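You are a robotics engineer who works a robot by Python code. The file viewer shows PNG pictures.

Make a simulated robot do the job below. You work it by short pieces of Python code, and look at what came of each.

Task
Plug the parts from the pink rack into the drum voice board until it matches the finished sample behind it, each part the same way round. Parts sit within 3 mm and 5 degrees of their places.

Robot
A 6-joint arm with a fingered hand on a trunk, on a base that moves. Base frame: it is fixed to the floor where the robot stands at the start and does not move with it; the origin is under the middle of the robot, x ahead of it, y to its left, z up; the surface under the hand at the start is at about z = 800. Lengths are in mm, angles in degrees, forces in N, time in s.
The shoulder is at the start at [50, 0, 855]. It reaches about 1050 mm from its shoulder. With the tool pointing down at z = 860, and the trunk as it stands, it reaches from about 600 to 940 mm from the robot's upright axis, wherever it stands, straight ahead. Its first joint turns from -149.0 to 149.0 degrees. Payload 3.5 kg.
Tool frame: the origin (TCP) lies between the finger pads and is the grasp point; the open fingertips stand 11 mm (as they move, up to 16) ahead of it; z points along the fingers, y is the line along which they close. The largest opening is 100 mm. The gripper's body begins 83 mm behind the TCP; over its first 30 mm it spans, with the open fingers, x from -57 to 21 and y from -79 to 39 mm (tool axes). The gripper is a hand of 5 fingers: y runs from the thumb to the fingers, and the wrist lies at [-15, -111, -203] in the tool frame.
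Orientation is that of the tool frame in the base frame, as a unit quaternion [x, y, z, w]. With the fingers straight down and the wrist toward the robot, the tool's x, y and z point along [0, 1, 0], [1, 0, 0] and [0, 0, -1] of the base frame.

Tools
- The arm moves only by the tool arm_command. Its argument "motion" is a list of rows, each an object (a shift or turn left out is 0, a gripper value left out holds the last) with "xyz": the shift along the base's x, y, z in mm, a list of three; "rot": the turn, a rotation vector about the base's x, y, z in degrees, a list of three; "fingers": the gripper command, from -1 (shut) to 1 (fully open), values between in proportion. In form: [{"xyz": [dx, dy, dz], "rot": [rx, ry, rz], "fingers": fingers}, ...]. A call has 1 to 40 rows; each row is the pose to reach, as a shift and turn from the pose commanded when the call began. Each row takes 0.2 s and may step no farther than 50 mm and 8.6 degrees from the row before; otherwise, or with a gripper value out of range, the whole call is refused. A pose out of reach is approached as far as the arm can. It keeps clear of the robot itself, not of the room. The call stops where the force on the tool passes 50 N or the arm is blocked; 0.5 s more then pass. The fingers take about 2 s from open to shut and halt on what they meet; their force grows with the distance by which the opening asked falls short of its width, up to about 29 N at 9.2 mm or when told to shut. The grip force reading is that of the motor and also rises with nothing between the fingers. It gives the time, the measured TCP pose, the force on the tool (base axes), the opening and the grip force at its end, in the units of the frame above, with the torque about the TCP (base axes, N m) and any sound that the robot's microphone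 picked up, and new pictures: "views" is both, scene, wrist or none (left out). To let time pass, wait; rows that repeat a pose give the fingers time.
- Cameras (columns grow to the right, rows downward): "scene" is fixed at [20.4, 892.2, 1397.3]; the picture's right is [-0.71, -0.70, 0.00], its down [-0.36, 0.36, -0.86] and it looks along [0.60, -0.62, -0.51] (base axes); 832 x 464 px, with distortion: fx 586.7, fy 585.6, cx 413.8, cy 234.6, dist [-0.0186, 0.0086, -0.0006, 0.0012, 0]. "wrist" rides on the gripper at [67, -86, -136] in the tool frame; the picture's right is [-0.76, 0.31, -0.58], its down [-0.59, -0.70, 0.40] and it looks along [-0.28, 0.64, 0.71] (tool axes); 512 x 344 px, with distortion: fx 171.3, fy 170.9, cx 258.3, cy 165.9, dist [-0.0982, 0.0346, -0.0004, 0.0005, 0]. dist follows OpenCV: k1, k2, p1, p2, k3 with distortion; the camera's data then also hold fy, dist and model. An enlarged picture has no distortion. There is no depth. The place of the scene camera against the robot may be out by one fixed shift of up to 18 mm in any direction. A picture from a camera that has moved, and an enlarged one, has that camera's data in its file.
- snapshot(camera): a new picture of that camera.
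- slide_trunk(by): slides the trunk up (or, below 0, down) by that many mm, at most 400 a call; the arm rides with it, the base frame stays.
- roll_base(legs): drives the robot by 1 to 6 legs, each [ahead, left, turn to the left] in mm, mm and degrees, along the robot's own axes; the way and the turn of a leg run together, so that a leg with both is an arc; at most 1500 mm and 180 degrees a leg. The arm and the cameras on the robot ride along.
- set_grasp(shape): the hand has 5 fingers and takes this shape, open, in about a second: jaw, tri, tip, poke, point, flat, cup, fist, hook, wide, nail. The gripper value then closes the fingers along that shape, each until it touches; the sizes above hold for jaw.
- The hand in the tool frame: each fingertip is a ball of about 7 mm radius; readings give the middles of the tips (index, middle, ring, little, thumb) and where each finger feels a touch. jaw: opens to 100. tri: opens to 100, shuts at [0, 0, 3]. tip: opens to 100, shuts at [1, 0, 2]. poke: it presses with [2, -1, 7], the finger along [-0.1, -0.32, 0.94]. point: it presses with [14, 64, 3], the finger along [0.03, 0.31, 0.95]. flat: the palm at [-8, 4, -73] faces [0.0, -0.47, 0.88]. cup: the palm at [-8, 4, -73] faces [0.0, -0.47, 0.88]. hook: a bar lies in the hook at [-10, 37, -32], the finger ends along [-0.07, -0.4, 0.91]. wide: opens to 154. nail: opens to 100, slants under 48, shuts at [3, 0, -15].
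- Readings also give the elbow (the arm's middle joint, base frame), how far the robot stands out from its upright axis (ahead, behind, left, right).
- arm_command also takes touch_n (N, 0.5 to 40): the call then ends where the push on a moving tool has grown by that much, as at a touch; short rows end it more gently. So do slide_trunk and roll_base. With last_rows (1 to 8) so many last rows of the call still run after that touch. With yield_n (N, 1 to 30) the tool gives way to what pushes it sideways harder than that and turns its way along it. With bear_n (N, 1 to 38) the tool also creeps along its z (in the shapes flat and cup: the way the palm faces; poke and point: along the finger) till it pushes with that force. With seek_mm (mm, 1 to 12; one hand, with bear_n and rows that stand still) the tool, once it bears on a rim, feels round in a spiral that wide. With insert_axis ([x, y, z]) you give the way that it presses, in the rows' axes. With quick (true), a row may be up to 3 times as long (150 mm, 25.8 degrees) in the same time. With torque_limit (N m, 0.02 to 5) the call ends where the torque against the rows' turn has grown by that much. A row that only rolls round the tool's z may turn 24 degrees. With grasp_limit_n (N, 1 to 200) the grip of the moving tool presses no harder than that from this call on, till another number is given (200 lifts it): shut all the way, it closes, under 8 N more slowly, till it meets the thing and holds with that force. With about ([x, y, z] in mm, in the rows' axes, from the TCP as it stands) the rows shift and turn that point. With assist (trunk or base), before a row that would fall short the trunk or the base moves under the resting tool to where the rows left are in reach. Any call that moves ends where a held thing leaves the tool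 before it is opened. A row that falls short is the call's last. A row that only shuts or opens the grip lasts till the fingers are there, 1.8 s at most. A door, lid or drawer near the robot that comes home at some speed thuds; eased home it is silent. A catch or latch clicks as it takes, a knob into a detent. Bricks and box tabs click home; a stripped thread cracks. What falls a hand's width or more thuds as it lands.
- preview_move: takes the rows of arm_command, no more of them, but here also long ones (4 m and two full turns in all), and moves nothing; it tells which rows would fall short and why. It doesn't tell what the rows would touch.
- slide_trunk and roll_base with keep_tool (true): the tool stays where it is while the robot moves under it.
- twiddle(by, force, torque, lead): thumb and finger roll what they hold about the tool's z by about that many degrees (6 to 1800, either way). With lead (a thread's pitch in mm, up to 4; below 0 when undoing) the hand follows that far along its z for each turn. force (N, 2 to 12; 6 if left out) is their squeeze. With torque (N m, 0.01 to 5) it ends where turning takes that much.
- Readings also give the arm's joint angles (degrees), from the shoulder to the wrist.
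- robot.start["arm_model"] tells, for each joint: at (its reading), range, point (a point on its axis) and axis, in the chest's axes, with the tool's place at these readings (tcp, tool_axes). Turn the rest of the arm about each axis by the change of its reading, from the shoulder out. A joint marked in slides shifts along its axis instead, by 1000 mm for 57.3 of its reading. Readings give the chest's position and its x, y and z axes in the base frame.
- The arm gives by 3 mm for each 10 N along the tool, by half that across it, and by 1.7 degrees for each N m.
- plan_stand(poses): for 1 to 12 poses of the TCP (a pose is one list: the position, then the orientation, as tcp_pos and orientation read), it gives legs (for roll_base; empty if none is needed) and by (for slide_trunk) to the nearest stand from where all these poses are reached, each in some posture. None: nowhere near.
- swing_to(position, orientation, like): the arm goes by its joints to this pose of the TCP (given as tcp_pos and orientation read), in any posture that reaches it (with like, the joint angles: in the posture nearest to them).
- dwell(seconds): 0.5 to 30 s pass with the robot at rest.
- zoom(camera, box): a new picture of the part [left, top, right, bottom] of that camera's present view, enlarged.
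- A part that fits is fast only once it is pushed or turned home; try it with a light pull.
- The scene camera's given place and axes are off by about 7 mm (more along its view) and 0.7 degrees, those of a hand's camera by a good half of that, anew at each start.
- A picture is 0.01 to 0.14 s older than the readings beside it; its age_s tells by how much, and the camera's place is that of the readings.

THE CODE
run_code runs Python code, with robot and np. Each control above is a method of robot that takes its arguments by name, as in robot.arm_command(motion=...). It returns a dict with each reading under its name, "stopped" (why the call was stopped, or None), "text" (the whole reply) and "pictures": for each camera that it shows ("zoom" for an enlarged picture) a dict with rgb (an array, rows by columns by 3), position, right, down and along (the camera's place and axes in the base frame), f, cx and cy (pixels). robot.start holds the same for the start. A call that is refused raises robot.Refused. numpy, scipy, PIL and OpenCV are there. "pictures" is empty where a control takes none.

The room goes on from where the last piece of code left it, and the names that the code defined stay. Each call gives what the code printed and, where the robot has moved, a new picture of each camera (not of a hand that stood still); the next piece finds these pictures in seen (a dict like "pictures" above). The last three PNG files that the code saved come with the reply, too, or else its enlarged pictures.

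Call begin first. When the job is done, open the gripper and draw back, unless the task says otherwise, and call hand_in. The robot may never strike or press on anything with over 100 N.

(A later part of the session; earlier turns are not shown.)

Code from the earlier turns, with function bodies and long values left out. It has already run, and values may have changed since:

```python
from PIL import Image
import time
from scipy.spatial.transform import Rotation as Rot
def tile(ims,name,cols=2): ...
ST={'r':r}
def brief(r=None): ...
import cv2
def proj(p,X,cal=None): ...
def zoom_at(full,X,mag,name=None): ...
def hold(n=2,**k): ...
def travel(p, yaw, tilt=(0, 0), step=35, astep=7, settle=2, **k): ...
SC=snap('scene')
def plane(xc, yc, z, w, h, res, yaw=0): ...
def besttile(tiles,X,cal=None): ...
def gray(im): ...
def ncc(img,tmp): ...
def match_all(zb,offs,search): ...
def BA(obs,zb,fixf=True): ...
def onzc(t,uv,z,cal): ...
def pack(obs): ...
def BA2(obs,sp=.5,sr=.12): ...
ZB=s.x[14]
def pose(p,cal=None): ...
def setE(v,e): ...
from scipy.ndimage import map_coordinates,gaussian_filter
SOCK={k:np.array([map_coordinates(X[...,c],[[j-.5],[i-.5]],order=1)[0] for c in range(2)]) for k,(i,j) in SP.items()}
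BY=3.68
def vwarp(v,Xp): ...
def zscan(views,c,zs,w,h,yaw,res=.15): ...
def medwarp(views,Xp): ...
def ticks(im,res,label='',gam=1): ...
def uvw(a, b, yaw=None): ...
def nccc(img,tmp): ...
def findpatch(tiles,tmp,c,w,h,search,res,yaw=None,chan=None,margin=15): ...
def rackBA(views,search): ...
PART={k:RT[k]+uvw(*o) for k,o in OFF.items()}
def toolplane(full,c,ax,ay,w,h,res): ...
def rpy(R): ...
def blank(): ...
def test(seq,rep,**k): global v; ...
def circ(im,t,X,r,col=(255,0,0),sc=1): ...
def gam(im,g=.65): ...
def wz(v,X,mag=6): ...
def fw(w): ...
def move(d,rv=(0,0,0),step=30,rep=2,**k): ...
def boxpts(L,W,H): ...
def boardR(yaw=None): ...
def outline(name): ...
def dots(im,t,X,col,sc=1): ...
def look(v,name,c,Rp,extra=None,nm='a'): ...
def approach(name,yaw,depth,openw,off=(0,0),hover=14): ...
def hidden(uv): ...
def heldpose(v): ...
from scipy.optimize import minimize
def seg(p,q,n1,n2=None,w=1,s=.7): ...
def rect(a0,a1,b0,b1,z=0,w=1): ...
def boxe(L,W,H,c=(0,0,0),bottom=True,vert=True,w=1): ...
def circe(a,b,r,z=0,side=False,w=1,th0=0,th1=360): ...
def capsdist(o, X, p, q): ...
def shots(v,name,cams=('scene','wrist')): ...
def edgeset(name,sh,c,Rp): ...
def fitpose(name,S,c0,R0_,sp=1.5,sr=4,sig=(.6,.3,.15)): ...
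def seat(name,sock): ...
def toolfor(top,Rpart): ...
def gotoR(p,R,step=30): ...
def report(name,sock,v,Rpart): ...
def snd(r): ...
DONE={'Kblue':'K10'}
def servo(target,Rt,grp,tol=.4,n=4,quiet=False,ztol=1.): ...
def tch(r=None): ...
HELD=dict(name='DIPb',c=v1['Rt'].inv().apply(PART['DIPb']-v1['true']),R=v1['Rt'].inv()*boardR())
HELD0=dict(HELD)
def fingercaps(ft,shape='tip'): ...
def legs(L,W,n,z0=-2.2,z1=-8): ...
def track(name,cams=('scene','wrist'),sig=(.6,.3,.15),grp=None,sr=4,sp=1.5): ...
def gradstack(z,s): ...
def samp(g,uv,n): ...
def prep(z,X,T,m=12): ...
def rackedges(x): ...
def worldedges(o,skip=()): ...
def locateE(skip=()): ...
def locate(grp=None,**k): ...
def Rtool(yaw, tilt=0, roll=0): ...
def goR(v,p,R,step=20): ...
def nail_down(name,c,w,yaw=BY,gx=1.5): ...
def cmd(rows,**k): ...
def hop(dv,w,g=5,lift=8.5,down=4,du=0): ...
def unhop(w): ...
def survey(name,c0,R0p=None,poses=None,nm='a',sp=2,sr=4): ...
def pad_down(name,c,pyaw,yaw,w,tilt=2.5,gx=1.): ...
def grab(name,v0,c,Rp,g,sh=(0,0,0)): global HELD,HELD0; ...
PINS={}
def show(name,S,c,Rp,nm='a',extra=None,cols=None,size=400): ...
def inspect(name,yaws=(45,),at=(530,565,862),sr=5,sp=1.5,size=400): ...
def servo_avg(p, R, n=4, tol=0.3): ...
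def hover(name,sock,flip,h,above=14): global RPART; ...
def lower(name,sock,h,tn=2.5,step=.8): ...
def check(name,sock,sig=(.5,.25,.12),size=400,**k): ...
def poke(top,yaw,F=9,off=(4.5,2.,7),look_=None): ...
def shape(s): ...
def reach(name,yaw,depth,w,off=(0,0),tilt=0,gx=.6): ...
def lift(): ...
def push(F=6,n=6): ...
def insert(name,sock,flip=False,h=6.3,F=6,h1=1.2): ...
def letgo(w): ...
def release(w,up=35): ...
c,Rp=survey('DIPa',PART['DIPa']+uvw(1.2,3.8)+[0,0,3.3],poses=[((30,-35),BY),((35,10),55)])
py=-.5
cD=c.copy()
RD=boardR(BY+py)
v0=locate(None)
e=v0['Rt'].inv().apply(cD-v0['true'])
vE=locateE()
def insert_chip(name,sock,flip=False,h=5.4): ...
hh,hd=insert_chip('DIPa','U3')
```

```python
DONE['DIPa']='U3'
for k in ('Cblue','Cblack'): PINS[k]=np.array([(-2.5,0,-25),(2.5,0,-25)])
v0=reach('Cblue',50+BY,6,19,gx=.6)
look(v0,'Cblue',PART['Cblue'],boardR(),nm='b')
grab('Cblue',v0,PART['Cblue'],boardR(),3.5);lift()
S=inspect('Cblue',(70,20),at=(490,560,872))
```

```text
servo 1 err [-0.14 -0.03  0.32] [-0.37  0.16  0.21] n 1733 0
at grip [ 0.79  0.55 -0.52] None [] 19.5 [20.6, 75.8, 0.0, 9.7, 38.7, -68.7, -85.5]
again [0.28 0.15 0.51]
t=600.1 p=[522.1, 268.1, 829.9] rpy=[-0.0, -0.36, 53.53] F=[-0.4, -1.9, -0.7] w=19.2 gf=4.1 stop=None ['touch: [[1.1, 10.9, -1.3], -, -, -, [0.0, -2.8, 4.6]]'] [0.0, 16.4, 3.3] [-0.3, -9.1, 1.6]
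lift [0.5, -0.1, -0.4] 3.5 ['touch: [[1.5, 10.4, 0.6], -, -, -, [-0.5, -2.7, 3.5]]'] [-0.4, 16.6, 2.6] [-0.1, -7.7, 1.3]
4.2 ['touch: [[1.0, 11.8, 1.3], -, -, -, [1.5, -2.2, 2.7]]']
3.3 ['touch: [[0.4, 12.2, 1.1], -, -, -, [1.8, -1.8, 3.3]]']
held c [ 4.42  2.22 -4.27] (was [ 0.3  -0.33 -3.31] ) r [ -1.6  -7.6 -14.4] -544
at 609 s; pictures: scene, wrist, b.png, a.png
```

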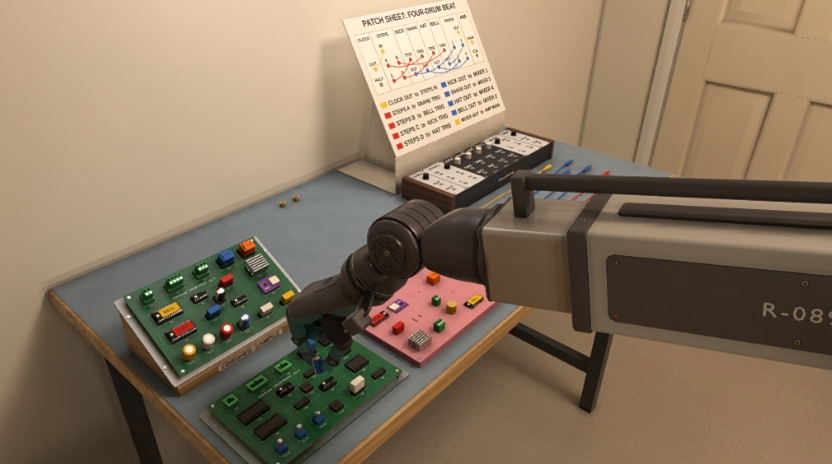

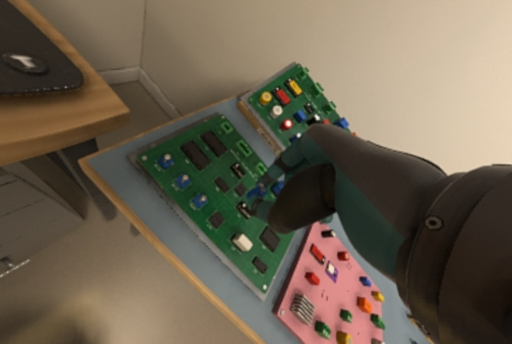

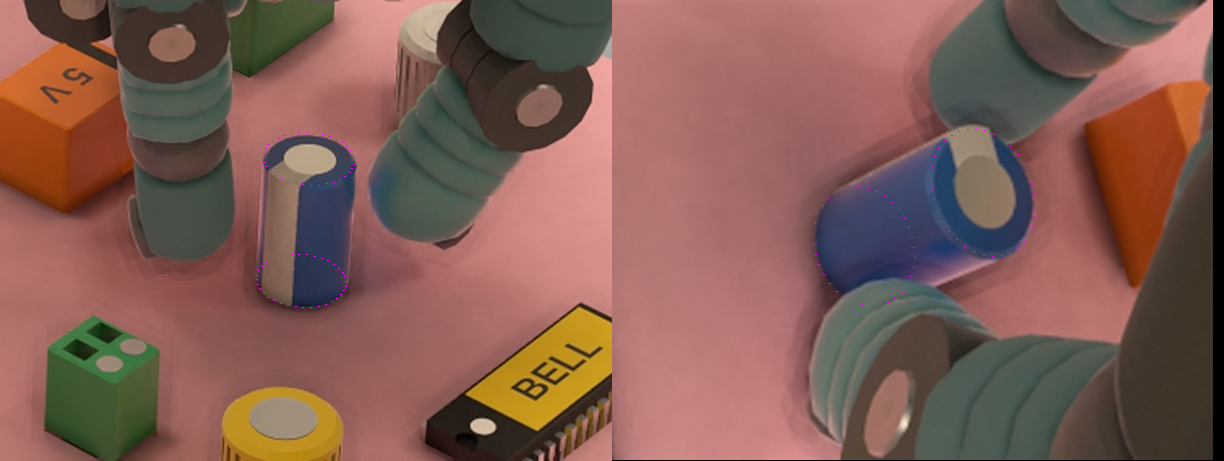

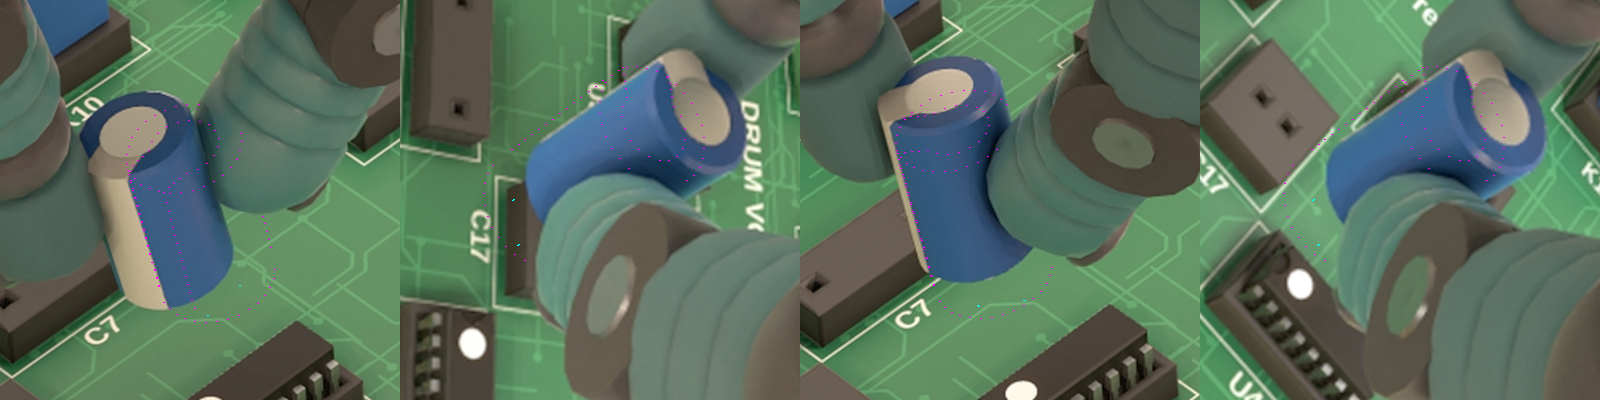

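```python
_gs=gaussian_filter
def fitpose(name,S,c0,R0_,sp=1.5,sr=4,sig=(.6,.3,.15),x0=None,fast=False):
    x=np.zeros(6) if x0 is None else np.array(x0,float)
    def cur(x): return c0+x[:3],R0_*Rot.from_rotvec(x[3:],degrees=True)
    for sg in sig:
        c,Rp=cur(x);D=[]
        for sh in S:
            z=sh['z'];o,Rc,s_=pose(z);ppm=z['f']/np.linalg.norm(sh['p']+sh['R'].apply(c)-o);s=round(max(sg*ppm,1.),0 if sg*ppm>3 else 1)
            G=sh.setdefault('G',{})
            if s not in G: G[s]=gradstack(z,s)
            M=edgeset(name,sh,c,Rp);W=lambda X,c,Rp,sh=sh:sh['p']+sh['R'].apply(c+Rp.apply(X))
            if len(M)==0: continue
            if fast: M=M[::2]
            t=proj(z,W(M[:,:3]+.1*M[:,3:6],c,Rp))-proj(z,W(M[:,:3],c,Rp));ln=np.linalg.norm(t,axis=1);n=np.c_[-t[:,1],t[:,0]]/ln[:,None]
            D.append((G[s],M,n,Rc.T@sh['R'].as_matrix(),Rc.T@(sh['p']-o),z['f']*s_,np.array([z['cx'],z['cy']]),M[:,12]*np.clip(ln/(.1*ppm),0,1)*(2 if fast else 1)))
        def cost(x):
            c,Rp=cur(x);Rm=Rp.as_matrix();tot=0
            for g,M,n,A,b,f,cc,w in D:
                Xc=(M[:,:3]@Rm.T+c)@A.T+b;tot+=(w*samp(g,f*Xc[:,:2]/Xc[:,2:]+cc,n)).sum()
            return -tot+((x[:3]/sp)**2).sum()+((x[3:]/sr)**2).sum()
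        sc=np.array([1,1,1,5,5,5.])*sg
        res=minimize(lambda y:cost(x+y*sc),np.zeros(6),method='Nelder-Mead',options=dict(initial_simplex=np.r_[np.zeros((1,6)),np.eye(6)]*1.2,xatol=.03,fatol=.02,maxfev=300 if fast else 1200))
        if not fast: res=minimize(lambda y:cost(x+y*sc),res.x,method='BFGS',options=dict(eps=1e-2,maxiter=30))
        x=x+res.x*sc
    return (*cur(x),x,res.fun)
def multifit(name,S,N=30,sp=3,sr=12):
    rng=np.random.default_rng(0);ft=np.array(ST['r']['fingertips']);mid=(ft[0]+ft[4])/2+[0,.5,0]
    g0=np.array([HELD0['c'][0],HELD0['c'][1],3.]);res=[]
    for i in range(N):
        rv=rng.normal(0,1,3)*[10,6,6]*(i>0);Q=Rot.from_rotvec(rv,degrees=True)   # about the pinch, tool axes
        c=np.r_[mid[:2],3]+Q.apply(HELD0['c']-g0)+rng.normal(0,1,3)*[.7,.7,1.2]*(i>0);Rp=Q*HELD0['R']
        cb=np.r_[mid[:2],HELD0['c'][2]];x0=np.r_[c-cb,(HELD0['R'].inv()*Rp).as_rotvec(degrees=True)]
        res.append(fitpose(name,S,cb,HELD0['R'],sp,sr,(.8,.35),x0,True))
    res.sort(key=lambda a:a[3]);print('best',[round(a[3]) for a in res[:5]])
    c,Rp,x,fn=fitpose(name,S,res[0][0],res[0][1],sp=2,sr=6,sig=(.3,.15));HELD['c']=c;HELD['R']=Rp
    print('held c',c.round(2),'(was',HELD0['c'].round(2),') r',(HELD0['R'].inv()*Rp).as_rotvec(degrees=True).round(1),'tool axes',(Rp*HELD0['R'].inv()).as_rotvec(degrees=True).round(1),round(fn))
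    show(name,S,c,Rp)
t0=time.time();multifit('Cblue',S,40);print(time.time()-t0)
```

```text
best [-1272, -1271, -1260, -1259, -1258]
held c [ 0.54  6.74 -4.72] (was [ 0.3  -0.33 -3.31] ) r [-5.7 -6.9  1.6] tool axes [ 9.  -0.1 -1.7] -1086
18.86622190475464
at 609 s; pictures: a.png
```

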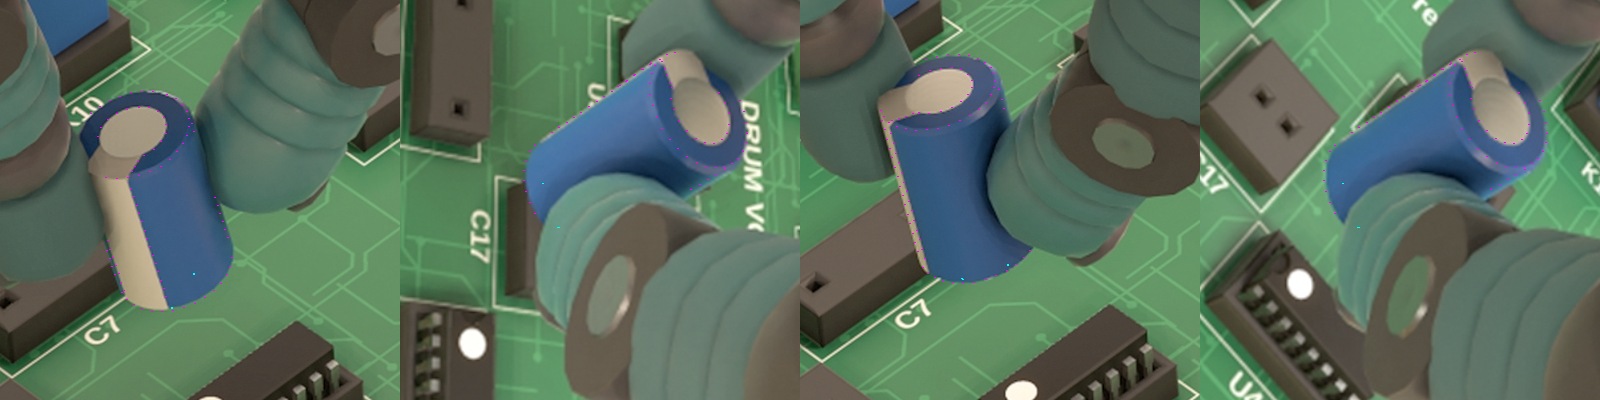

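```python
h=insert('Cblue','C16',h=6.8);print(h)
```

```text
servo 1 err [-0.34  0.04 -0.86] aim err [-0.17  0.02 -0.43] [-0.11  0.03  0.13] n 12
c [ 0.55  6.71 -4.82] r [-5.  -6.7  1.9] -555 w 18.8 4.2 [-0.4, 16.6, 2.6] [-0.1, -7.7, 1.3] ['touch: [[1.1, 12.3, 2.4], -, -, -, [-0.9, -0.5, 3.0]]']
top off [0.1  0.3  7.77] pins off [-0.03  0.65] rot [0.8 0.3 0.1] F [0.1, -0.4, -0.3] w 18.8 None
lower -6.57 [-1.2, 0.2, -0.9]  ['touch: [[1.0, 11.7, 1.9], -, -, -, [-0.2, -0.8, 2.7]]']
c [ 0.4   6.74 -5.01] r [-6.9 -5.   1.5] -568 w 18.8 4.0 [-0.4, 16.6, 2.6] [-0.1, -7.7, 1.3] ['touch: [[1.0, 11.7, 1.9], -, -, -, [-0.2, -0.8, 2.7]]']
top off [0.35 0.44 0.7 ] pins off [-0.53 -0.01] rot [-1.1  2.1 -0.1] F [-1.2, 0.2, -0.9] w 18.8 None
push 3 [-0.33, -0.06, 3.54] ['heard: snap']
['heard: snap']
at 619 s; pictures: scene, wrist, a.png
```

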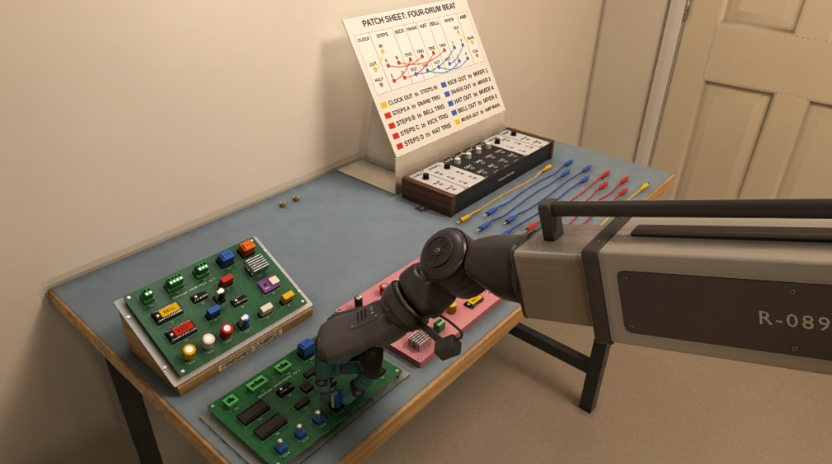

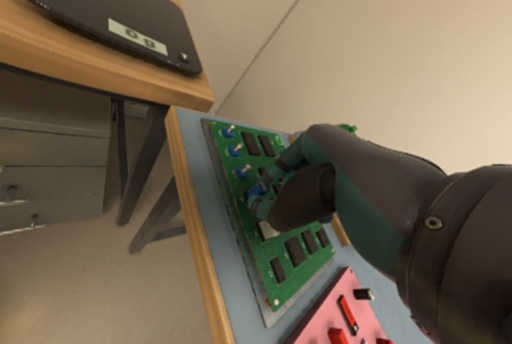

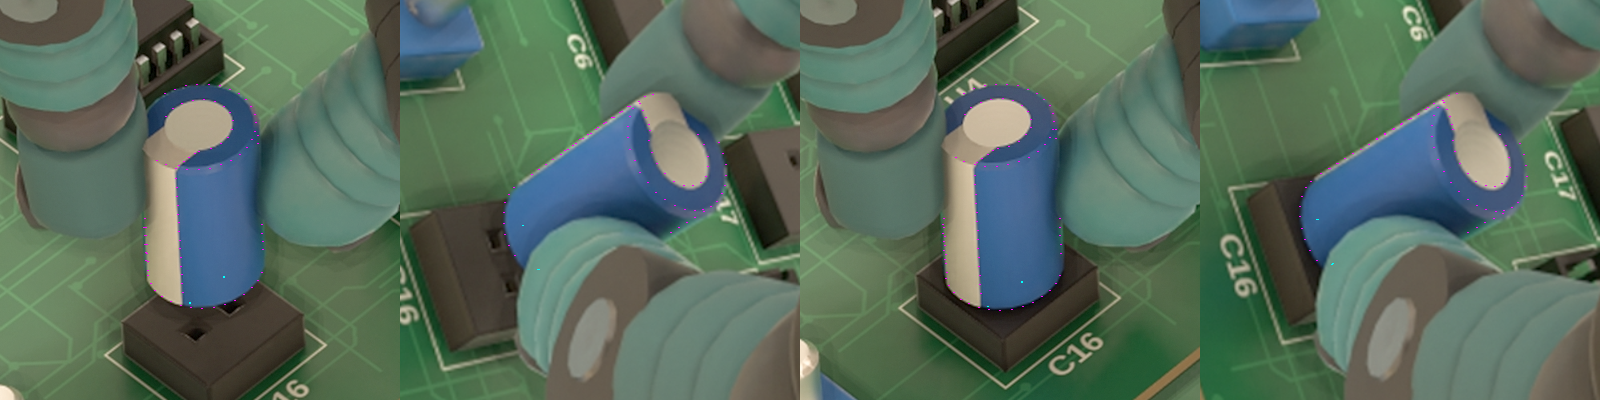

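```python
letgo(30);DONE['Cblue']='C16'
def inspect(name,yaws=(45,),at=(500,570,870),N=25):
    S=[]
    for y in yaws:
        travel(at,y,step=25,astep=6);hold(1);v=locate('board');S+=shots(v,name);print(ST['r']['gripper_force'],tch())
    multifit(name,S,N);ST['v']=v;return S
travel((560,420,885),-20)
v0=reach('Cblack',-110+BY,6,16.5,gx=.6)
look(v0,'Cblack',PART['Cblack'],boardR(),nm='b')
grab('Cblack',v0,PART['Cblack'],boardR(),3.5);lift();move([0,0,12],rep=0)
S=inspect('Cblack',(20,70),at=(500,570,878))
```

```text
open 0 [-0.1, 0.9, -0.2] 32.1
servo 2 err [-0.37  0.19 -0.11] [-0.04  0.2   0.19] n 451 0
at grip [-0.07  1.32 -0.38] None [] 16.5 [-9.6, 78.1, 0.0, 16.3, -32.6, -95.6, 118.7]
again [-0.18  0.45 -0.22]
t=639.0 p=[596.5, 409.7, 830.7] rpy=[0.19, 0.26, -106.55] F=[0.0, 0.7, 0.3] w=17.1 gf=3.3 stop=None ['touch: [[1.4, 9.3, 2.1], -, -, -, [1.6, -2.5, 3.4]]'] [1.1, 14.8, 2.9] [-0.2, -9.0, 2.7]
lift [-0.9, 0.2, -0.1] 3.8 ['touch: [[1.5, 10.2, 3.2], -, -, -, [1.1, -3.0, 3.3]]'] [1.1, 14.8, 2.9] [-0.2, -9.0, 2.7]
3.5 ['touch: [[1.2, 10.1, 2.7], -, -, -, [0.2, -3.5, 3.5]]']
3.8 ['touch: [[0.6, 10.2, 3.1], -, -, -, [-0.3, -3.2, 2.8]]']
best [-1372, -1277, -1276, -1275, -1273]
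held c [ 0.72  4.51 -3.07] (was [ 0.79 -0.66 -2.58] ) r [0.4 5.4 4.3] tool axes [ 5.2 -1.5 -4.3] -1088
at 650 s; pictures: scene, wrist, b.png, a.png
```

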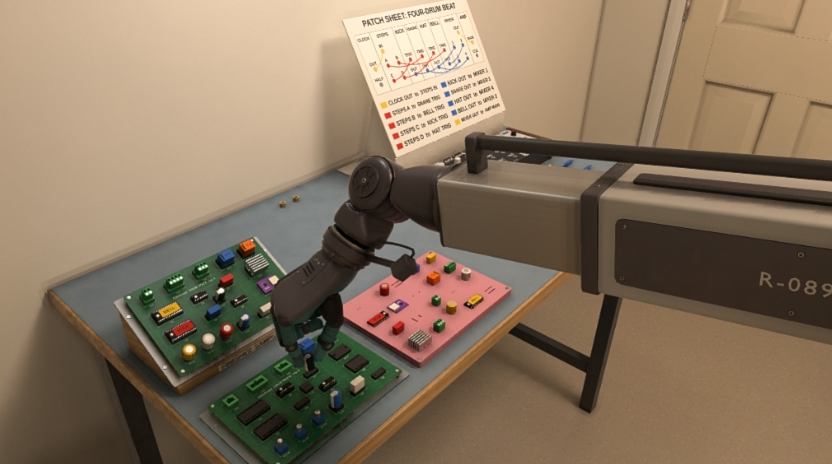

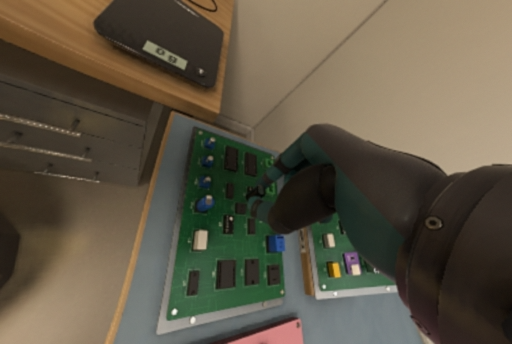

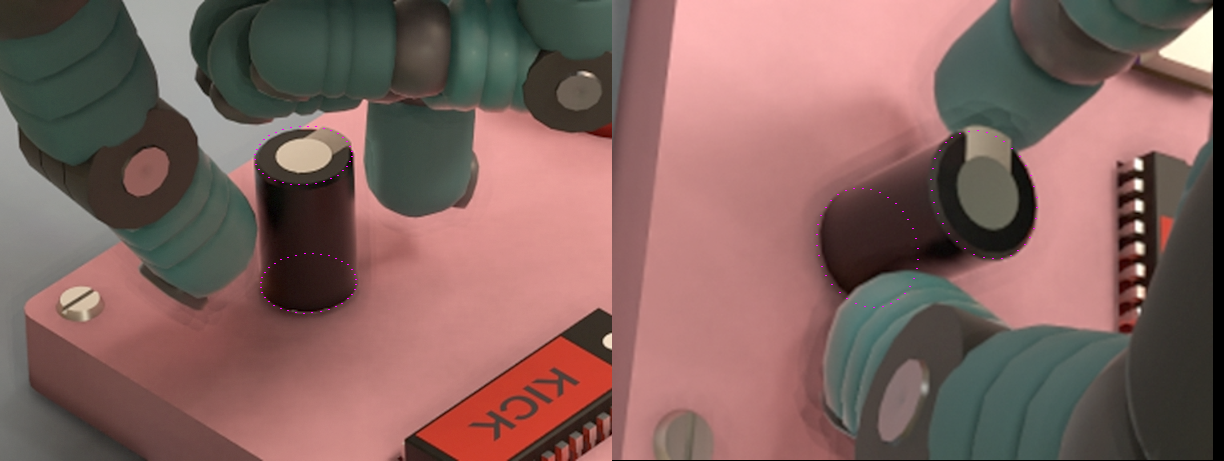

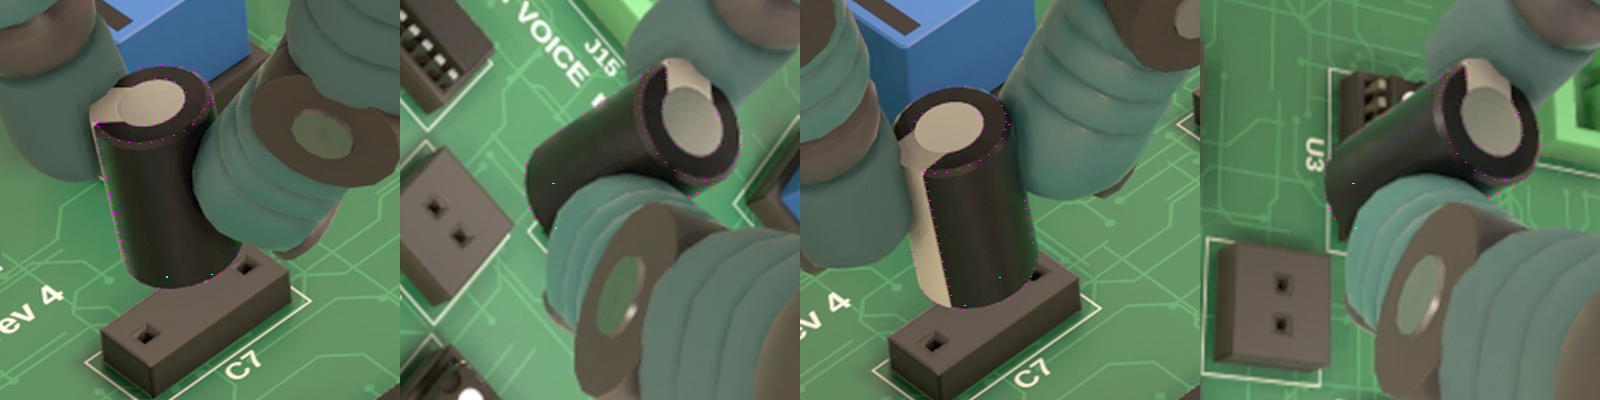

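```python
h=insert('Cblack','C17',flip=True,h=6.8);print(h)
assert h
import shutil;shutil.copy('a.png','b.png')
letgo(24);DONE['Cblack']='C17'
v0=reach('Fred',90+BY,2.6,22)
grab('Fred',v0,PART['Fred'],boardR(),4);lift();move([0,0,8],rep=0)
S=inspect('Fred',(90,40),at=(520,510,874),N=10)
```

```text
servo 1 err [ 0.27 -0.07 -0.34] aim err [ 0.13 -0.04 -0.17] [ 0.09 -0.12  0.21] n 15
c [ 0.99  4.46 -3.13] r [0.6 5.  2.9] -510 w 17.1 3.7 [1.1, 14.8, 2.9] [-0.2, -9.0, 2.7] ['touch: [[0.7, 9.9, 3.0], -, -, -, [-0.3, -2.5, 2.7]]']
top off [-0.15 -0.5   7.19] pins off [-0.27 -0.69] rot [-0.4  0.3 -1.6] F [-0.3, -0.3, -0.6] w 17.1 None
lower -5.99 [-0.3, -1.1, -1.0]  ['touch: [[1.5, 9.6, 3.0], -, -, -, [-0.5, -2.8, 2.1]]']
c [ 0.93  4.54 -3.16] r [0.7 6.7 3.2] -502 w 17.2 2.9 [1.1, 14.8, 2.9] [-0.2, -9.0, 2.7] ['touch: [[1.5, 9.6, 3.0], -, -, -, [-0.5, -2.8, 2.1]]']
top off [-1.    0.54  1.44] pins off [-0.41  0.32] rot [-0.5 -1.4 -1.3] F [-0.3, -1.1, -1.0] w 17.2 None
push 3 [-0.22, -0.25, 3.52] ['heard: snap']
['heard: snap']
Traceback (most recent call last):
  File "code63", line 5, in <module>
    letgo(24);DONE['Cblack']='C17'
    ~~~~~^^^^
  File "code54", line 3, in letgo
    f=ST.get('f',[0,0,3]);move([0,0,min(f[2]*.3,2.2)+.3]);release(w)
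                                                          ~~~~~~~^^^
  File "code55", line 7, in release
    else: raise RuntimeError('still touching '+str(tch()))
          ^^^^^^^^^^^^^^^^^^^^^^^^^^^^^^^^^^^^^^^^^^^^^^^^
RuntimeError: still touching ['touch: [-, -, -, -, [3.4, -24.9, 8.6]]']
at 667 s; pictures: scene, wrist, a.png, b.png
```

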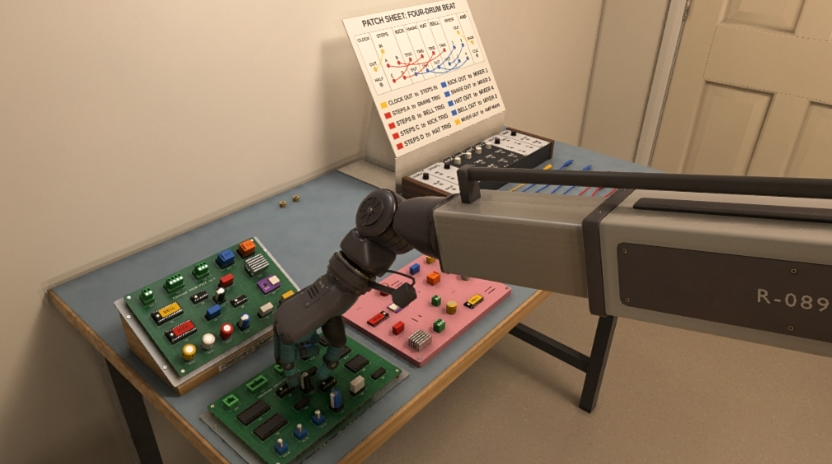

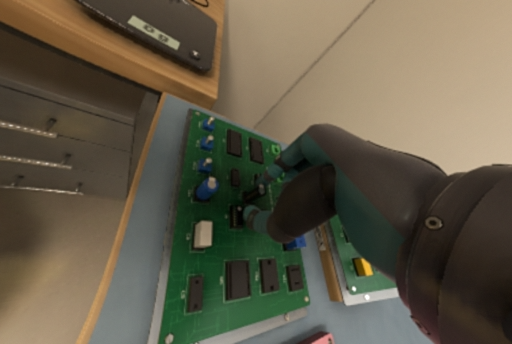

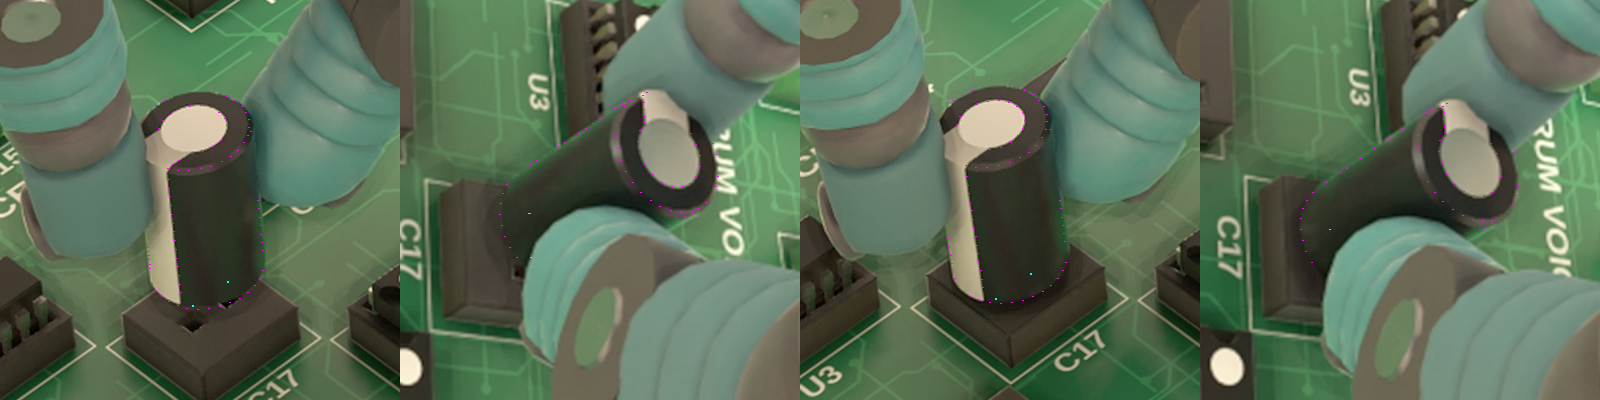

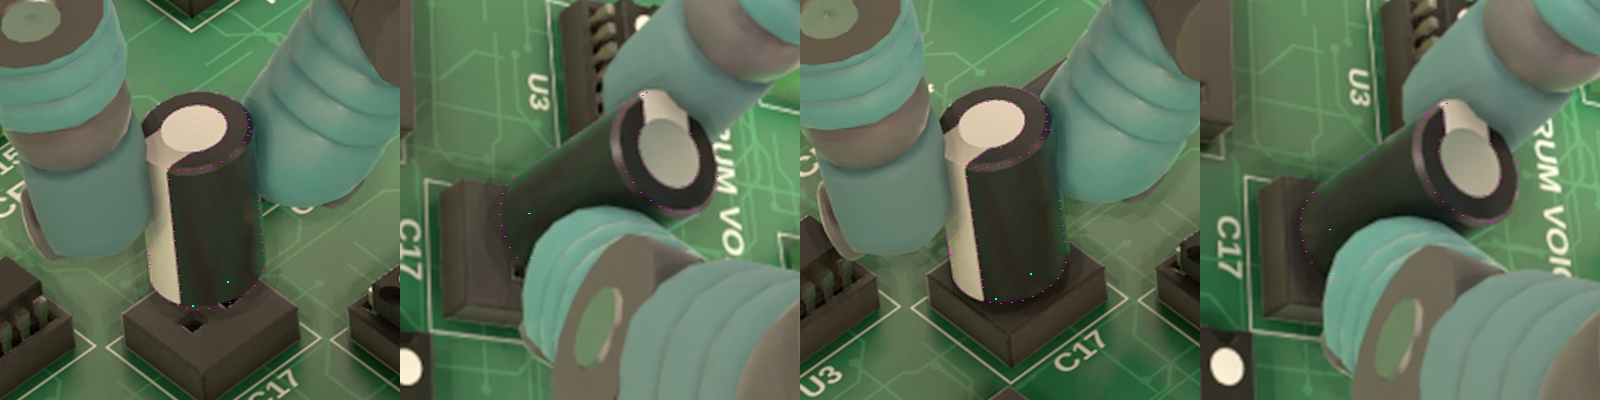

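```python
print(brief()[:130]);r=move([0,0,4],step=1,touch_n=4);print(brief()[:130],tch())
move([0,0,10],step=3,rep=0,touch_n=5);move([0,0,25],rep=0);DONE['Cblack']='C17'
v0=reach('Fred',90+BY,2.6,22)
def boardpic(nm='b',at=None,mag=7):
    z=zoom_at(SC,np.r_[SOCK[at or 'C17'],ZB+8],mag);Image.fromarray(gam(z['rgb'],.8)).save(nm+'.png')
boardpic()
grab('Fred',v0,PART['Fred'],boardR(),4);lift();move([0,0,8],rep=0)
S=inspect('Fred',(90,40),at=(520,510,874),N=10)
```

```text
t=667.3 p=[514.9, 568.1, 833.9] rpy=[1.74, -4.92, 68.81] F=[3.9, 0.9, 1.2] w=29.2 gf=0.0 stop=None
t=668.8 p=[515.8, 567.3, 837.2] rpy=[1.87, -5.02, 68.81] F=[1.1, -0.5, 0.0] w=28.4 gf=0.0 stop=None ['touch: [-, -, -, -, [5.4, -24.1, 11.9]]']
servo 2 err [0.04 0.38 0.53] [-0.11 -0.07 -0.36] n 10 0.072
at grip [-0.56 -1.12  0.27] None [] 20.9 [8.6, 76.3, 0.0, 11.9, 36.3, -86.5, -107.5]
again [ 0.09 -0.2  -0.23]
t=680.6 p=[513.2, 403.5, 825.9] rpy=[0.34, -0.24, 94.24] F=[-0.8, 0.4, 0.0] w=23.0 gf=3.6 stop=None ['touch: [[0.1, 10.1, 2.6], -, -, -, [-0.5, -8.9, 2.5]]'] [1.5, 14.9, 3.1] [0.5, -14.9, 2.3]
lift [0.6, 0.6, -0.8] 4.3 ['touch: [[1.2, 10.0, 3.1], -, -, -, [-0.1, -8.5, 3.3]]'] [1.5, 14.9, 3.1] [0.5, -14.9, 2.3]
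3.7 ['touch: [[1.5, 10.5, 3.1], -, -, -, [-0.1, -8.2, 3.4]]']
3.4 ['touch: [[0.6, 10.2, 2.7], -, -, -, [0.3, -7.9, 3.2]]']
best [-609, -603, -603, -603, -603]
held c [-1.49  0.81  1.18] (was [0.51 0.   0.83] ) r [-2.2 -1.2  1.5] tool axes [ 1.2  2.2 -1.5] -513
at 688 s; pictures: scene, wrist, b.png, a.png
```

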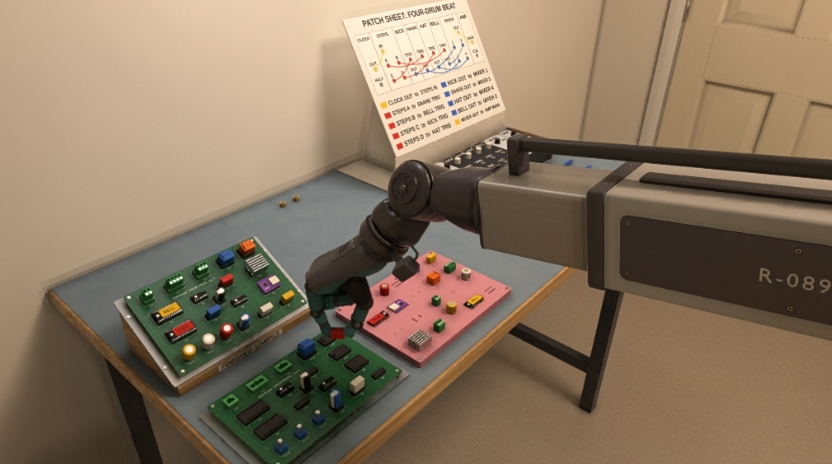

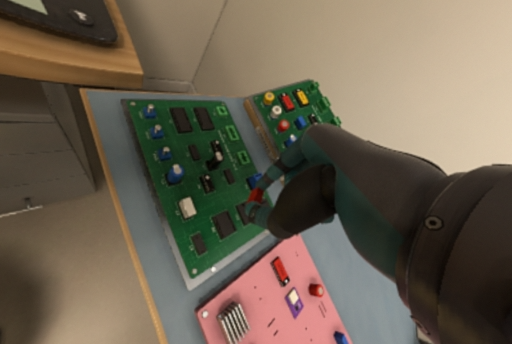

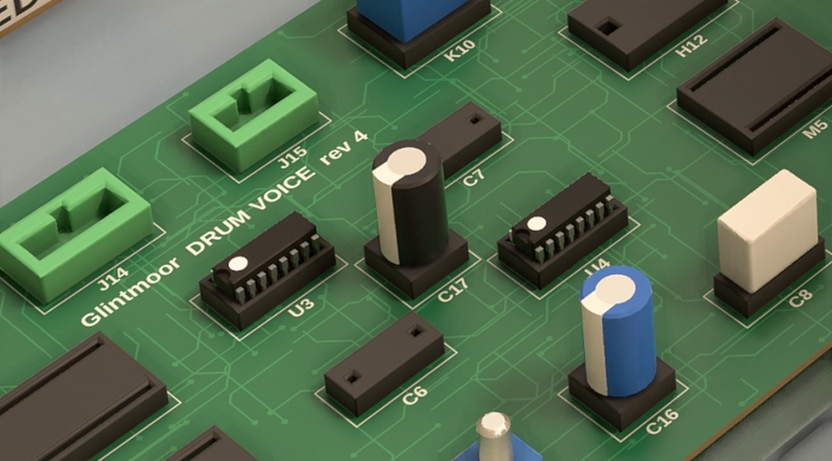

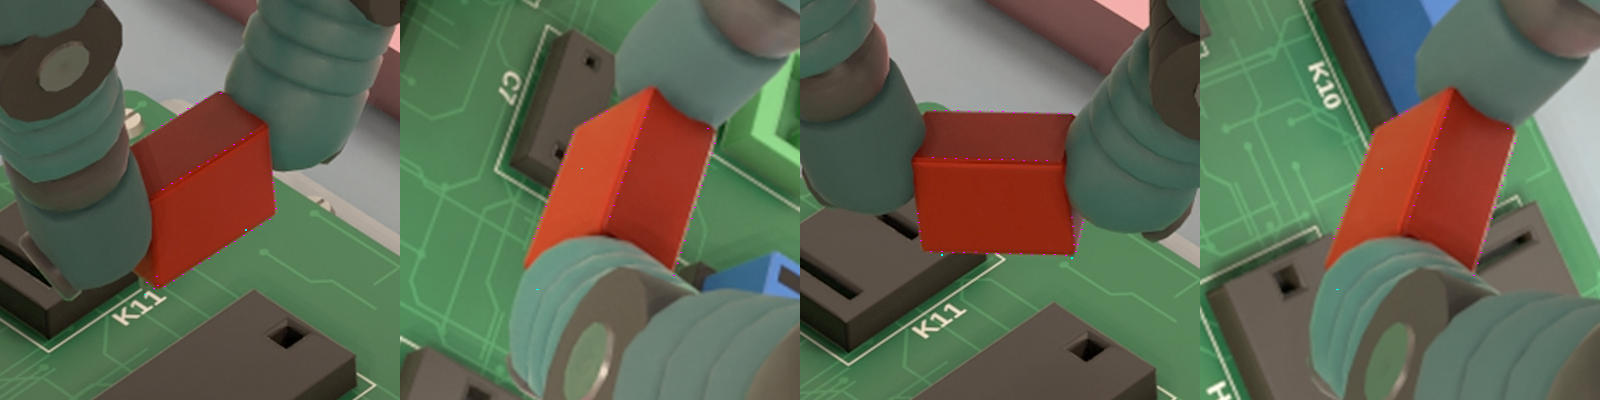

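```python
h=insert('Fred','C7');print(h)
assert h
shutil.copy('a.png','b.png')
letgo(23);DONE['Fred']='C7'
travel((500,300,880),BY);shape('nail');cmd([{'fingers':fw(25)}]);hold(2)
PART['BELL']=PART['BELL']+uvw(-.5,0)
v0=nail_down('BELL',PART['BELL'],25)
look(v0,'BELL',PART['BELL'],boardR());
```

```text
servo 1 err [ 0.26 -0.09 -0.49] aim err [ 0.13 -0.05 -0.24] [ 0.04 -0.15  0.21] n 15
c [-1.26  1.15  0.6 ] r [-1.9 -2.5  1.9] -211 w 23.2 4.2 [1.5, 14.9, 3.1] [0.4, -15.1, 2.1] ['touch: [[1.0, 10.0, 3.7], -, -, -, [0.0, -7.9, 3.1]]']
top off [-0.44 -0.5   7.36] pins off [-0.04 -0.44] rot [ 0.2 -1.4  0.1] F [0.1, -0.3, 0.1] w 23.2 None
lower -6.16 [0.0, 0.6, 0.1]  ['touch: [[-0.6, 8.9, 2.6], -, -, -, [-0.1, -7.3, 2.5]]']
c [-1.77  0.93  1.11] r [-0.3 -2.2  2.6] -220 w 22.9 4.3 [1.5, 14.9, 3.1] [-0.4, -14.8, 3.0] ['touch: [[-0.6, 8.9, 2.6], -, -, -, [-0.1, -7.3, 2.5]]']
top off [-0.36 -0.56  0.28] pins off [-0.07 -0.03] rot [ 1.8 -1.   0.8] F [0.0, 0.6, 0.1] w 22.9 None
push 5 [0.54, 0.0, 3.58] ['heard: snap']
['heard: snap']
Traceback (most recent call last):
  File "code65", line 5, in <module>
    letgo(23);DONE['Fred']='C7'
    ~~~~~^^^^
  File "code54", line 3, in letgo
    f=ST.get('f',[0,0,3]);move([0,0,min(f[2]*.3,2.2)+.3]);release(w)
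                                                          ~~~~~~~^^^
  File "code55", line 7, in release
    else: raise RuntimeError('still touching '+str(tch()))
          ^^^^^^^^^^^^^^^^^^^^^^^^^^^^^^^^^^^^^^^^^^^^^^^^
RuntimeError: still touching ['touch: [[1.1, 7.9, 2.0], -, -, -, -]']
at 707 s; pictures: scene, wrist, a.png, b.png
```

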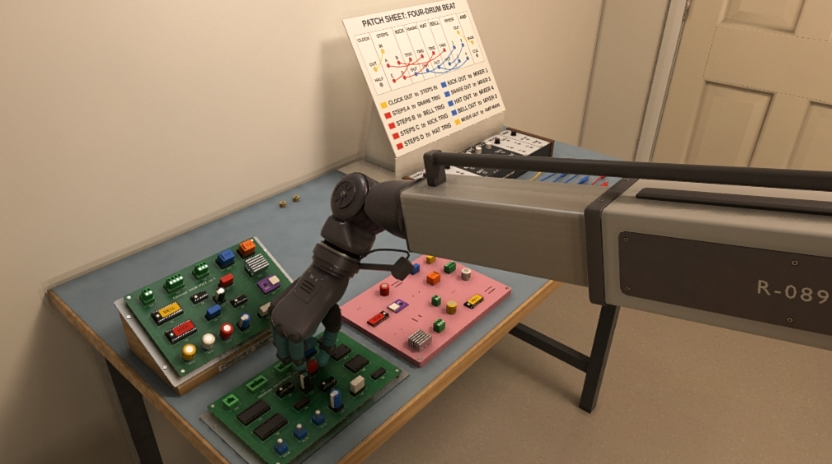

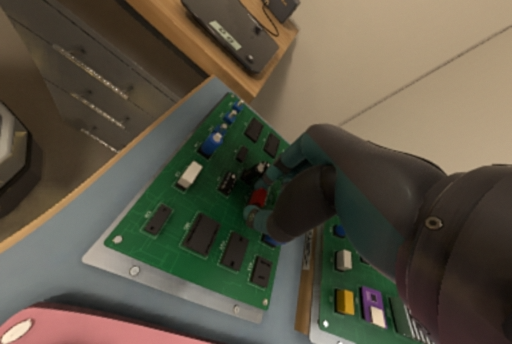

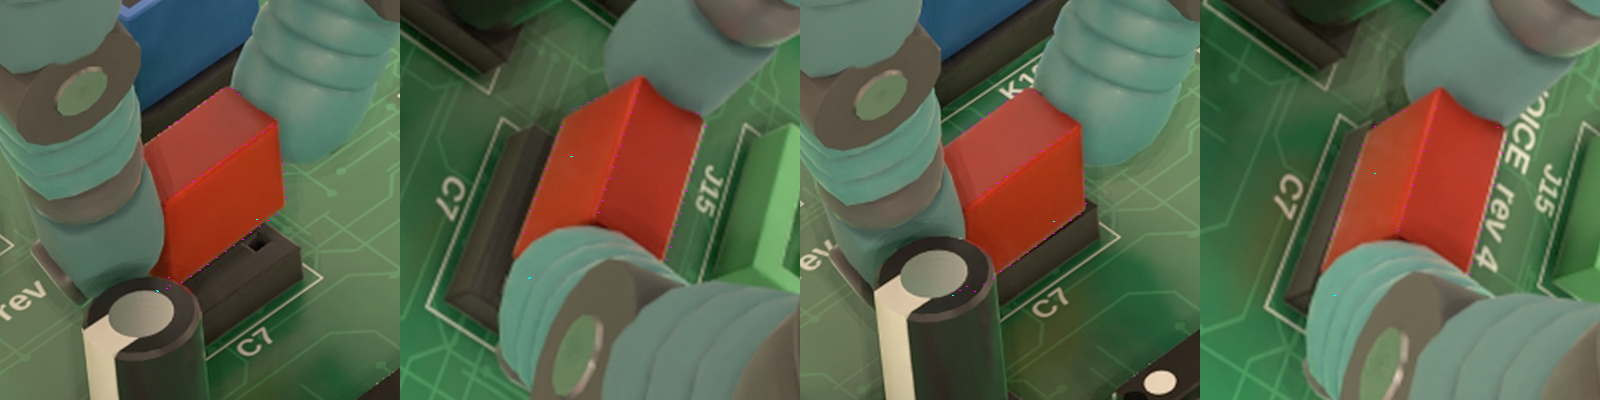

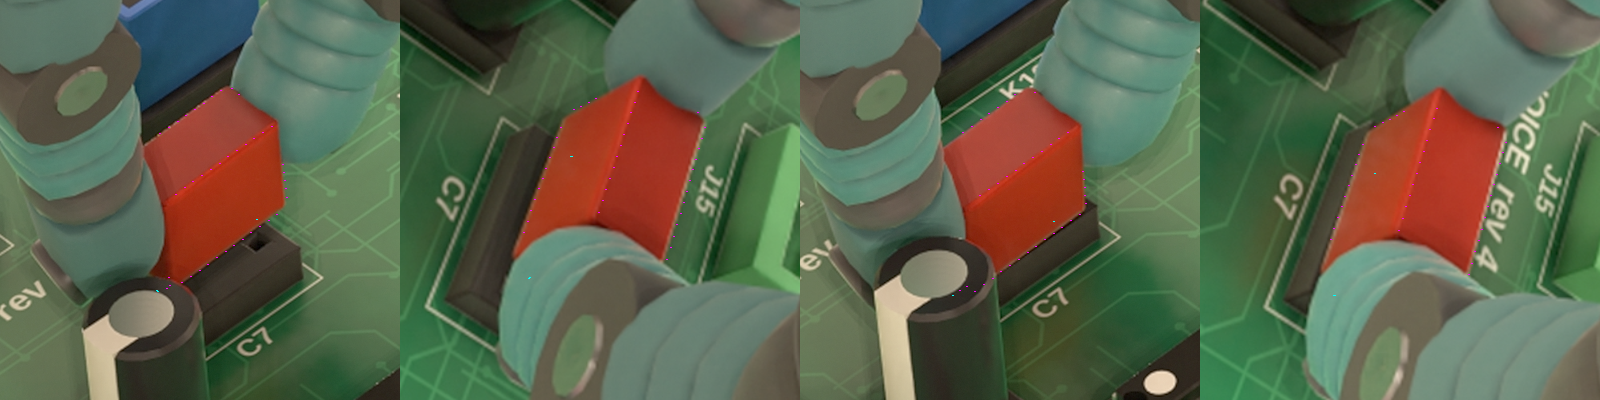

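```python
print(brief()[:130],ST['r']['fingertips'][0],ST['r']['fingertips'][4])
release(27);DONE['Fred']='C7'
travel((500,300,880),BY);boardpic();shape('nail');cmd([{'fingers':fw(25)}]);hold(2)
PART['BELL']=PART['BELL']+uvw(-.5,0)
v0=nail_down('BELL',PART['BELL'],25)
look(v0,'BELL',PART['BELL'],boardR());
```

```text
t=707.1 p=[531.1, 551.9, 829.4] rpy=[-1.86, -1.22, 92.31] F=[0.3, 5.2, -0.7] w=26.6 gf=0.0 stop=None [1.3, 12.3, 2.7] [0.5, -19.1, 3.3]
Traceback (most recent call last):
  File "code66", line 3, in <module>
    release(27);DONE['Fred']='C7'
    ~~~~~~~^^^^
  File "code55", line 7, in release
    else: raise RuntimeError('still touching '+str(tch()))
          ^^^^^^^^^^^^^^^^^^^^^^^^^^^^^^^^^^^^^^^^^^^^^^^^
RuntimeError: still touching ['touch: [[7.6, 21.0, -15.1], -, -, -, -]']
at 715 s; pictures: scene, wrist
```

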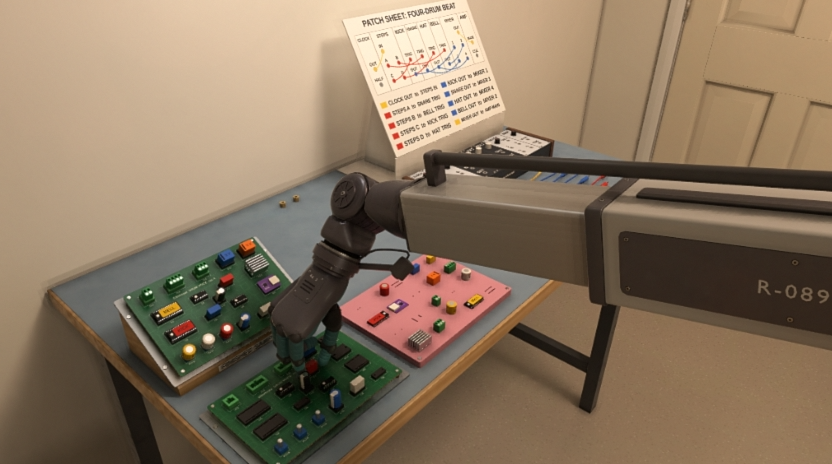

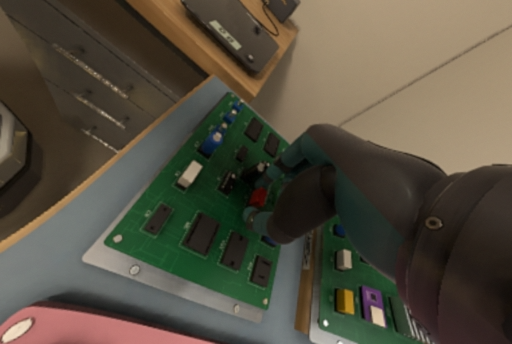

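```python
r=hold(3);print(brief(),tch(),r.get('mean force'),r['fingertips'])
v=locate('board');print(v['true'],rpy(v['Rt']))
c=seat('Cblack','C17');print(v['Rt'].inv().apply(c-v['true']))
tile([gam(zoom_at(SC,c,9)['rgb'],.7),cv2.resize(gam(wz(v,c,5)['rgb'],.7),None,fx=1.33,fy=1.33)],'a')
```

```text
t=715.5 p=[531.3, 551.4, 829.3] rpy=[-1.86, -1.22, 92.31] F=[-0.6, -0.5, -0.3] w=28.3 gf=0.0 stop=None ['touch: [[7.1, 20.8, -15.4], -, -, -, -]'] [0.32, 0.33, -0.11] [[1.2, 15.3, 3.0], [-8.6, -12.5, -32.3], [-22.9, -17.7, -40.5], [-33.4, -15.6, -49.0], [-0.6, -20.2, 2.6]]
[531.306 549.34  827.823] [-1.933 -1.293 92.325]
[ 15.006  21.722 -10.479]
at 716 s; pictures: scene, wrist, a.png
```

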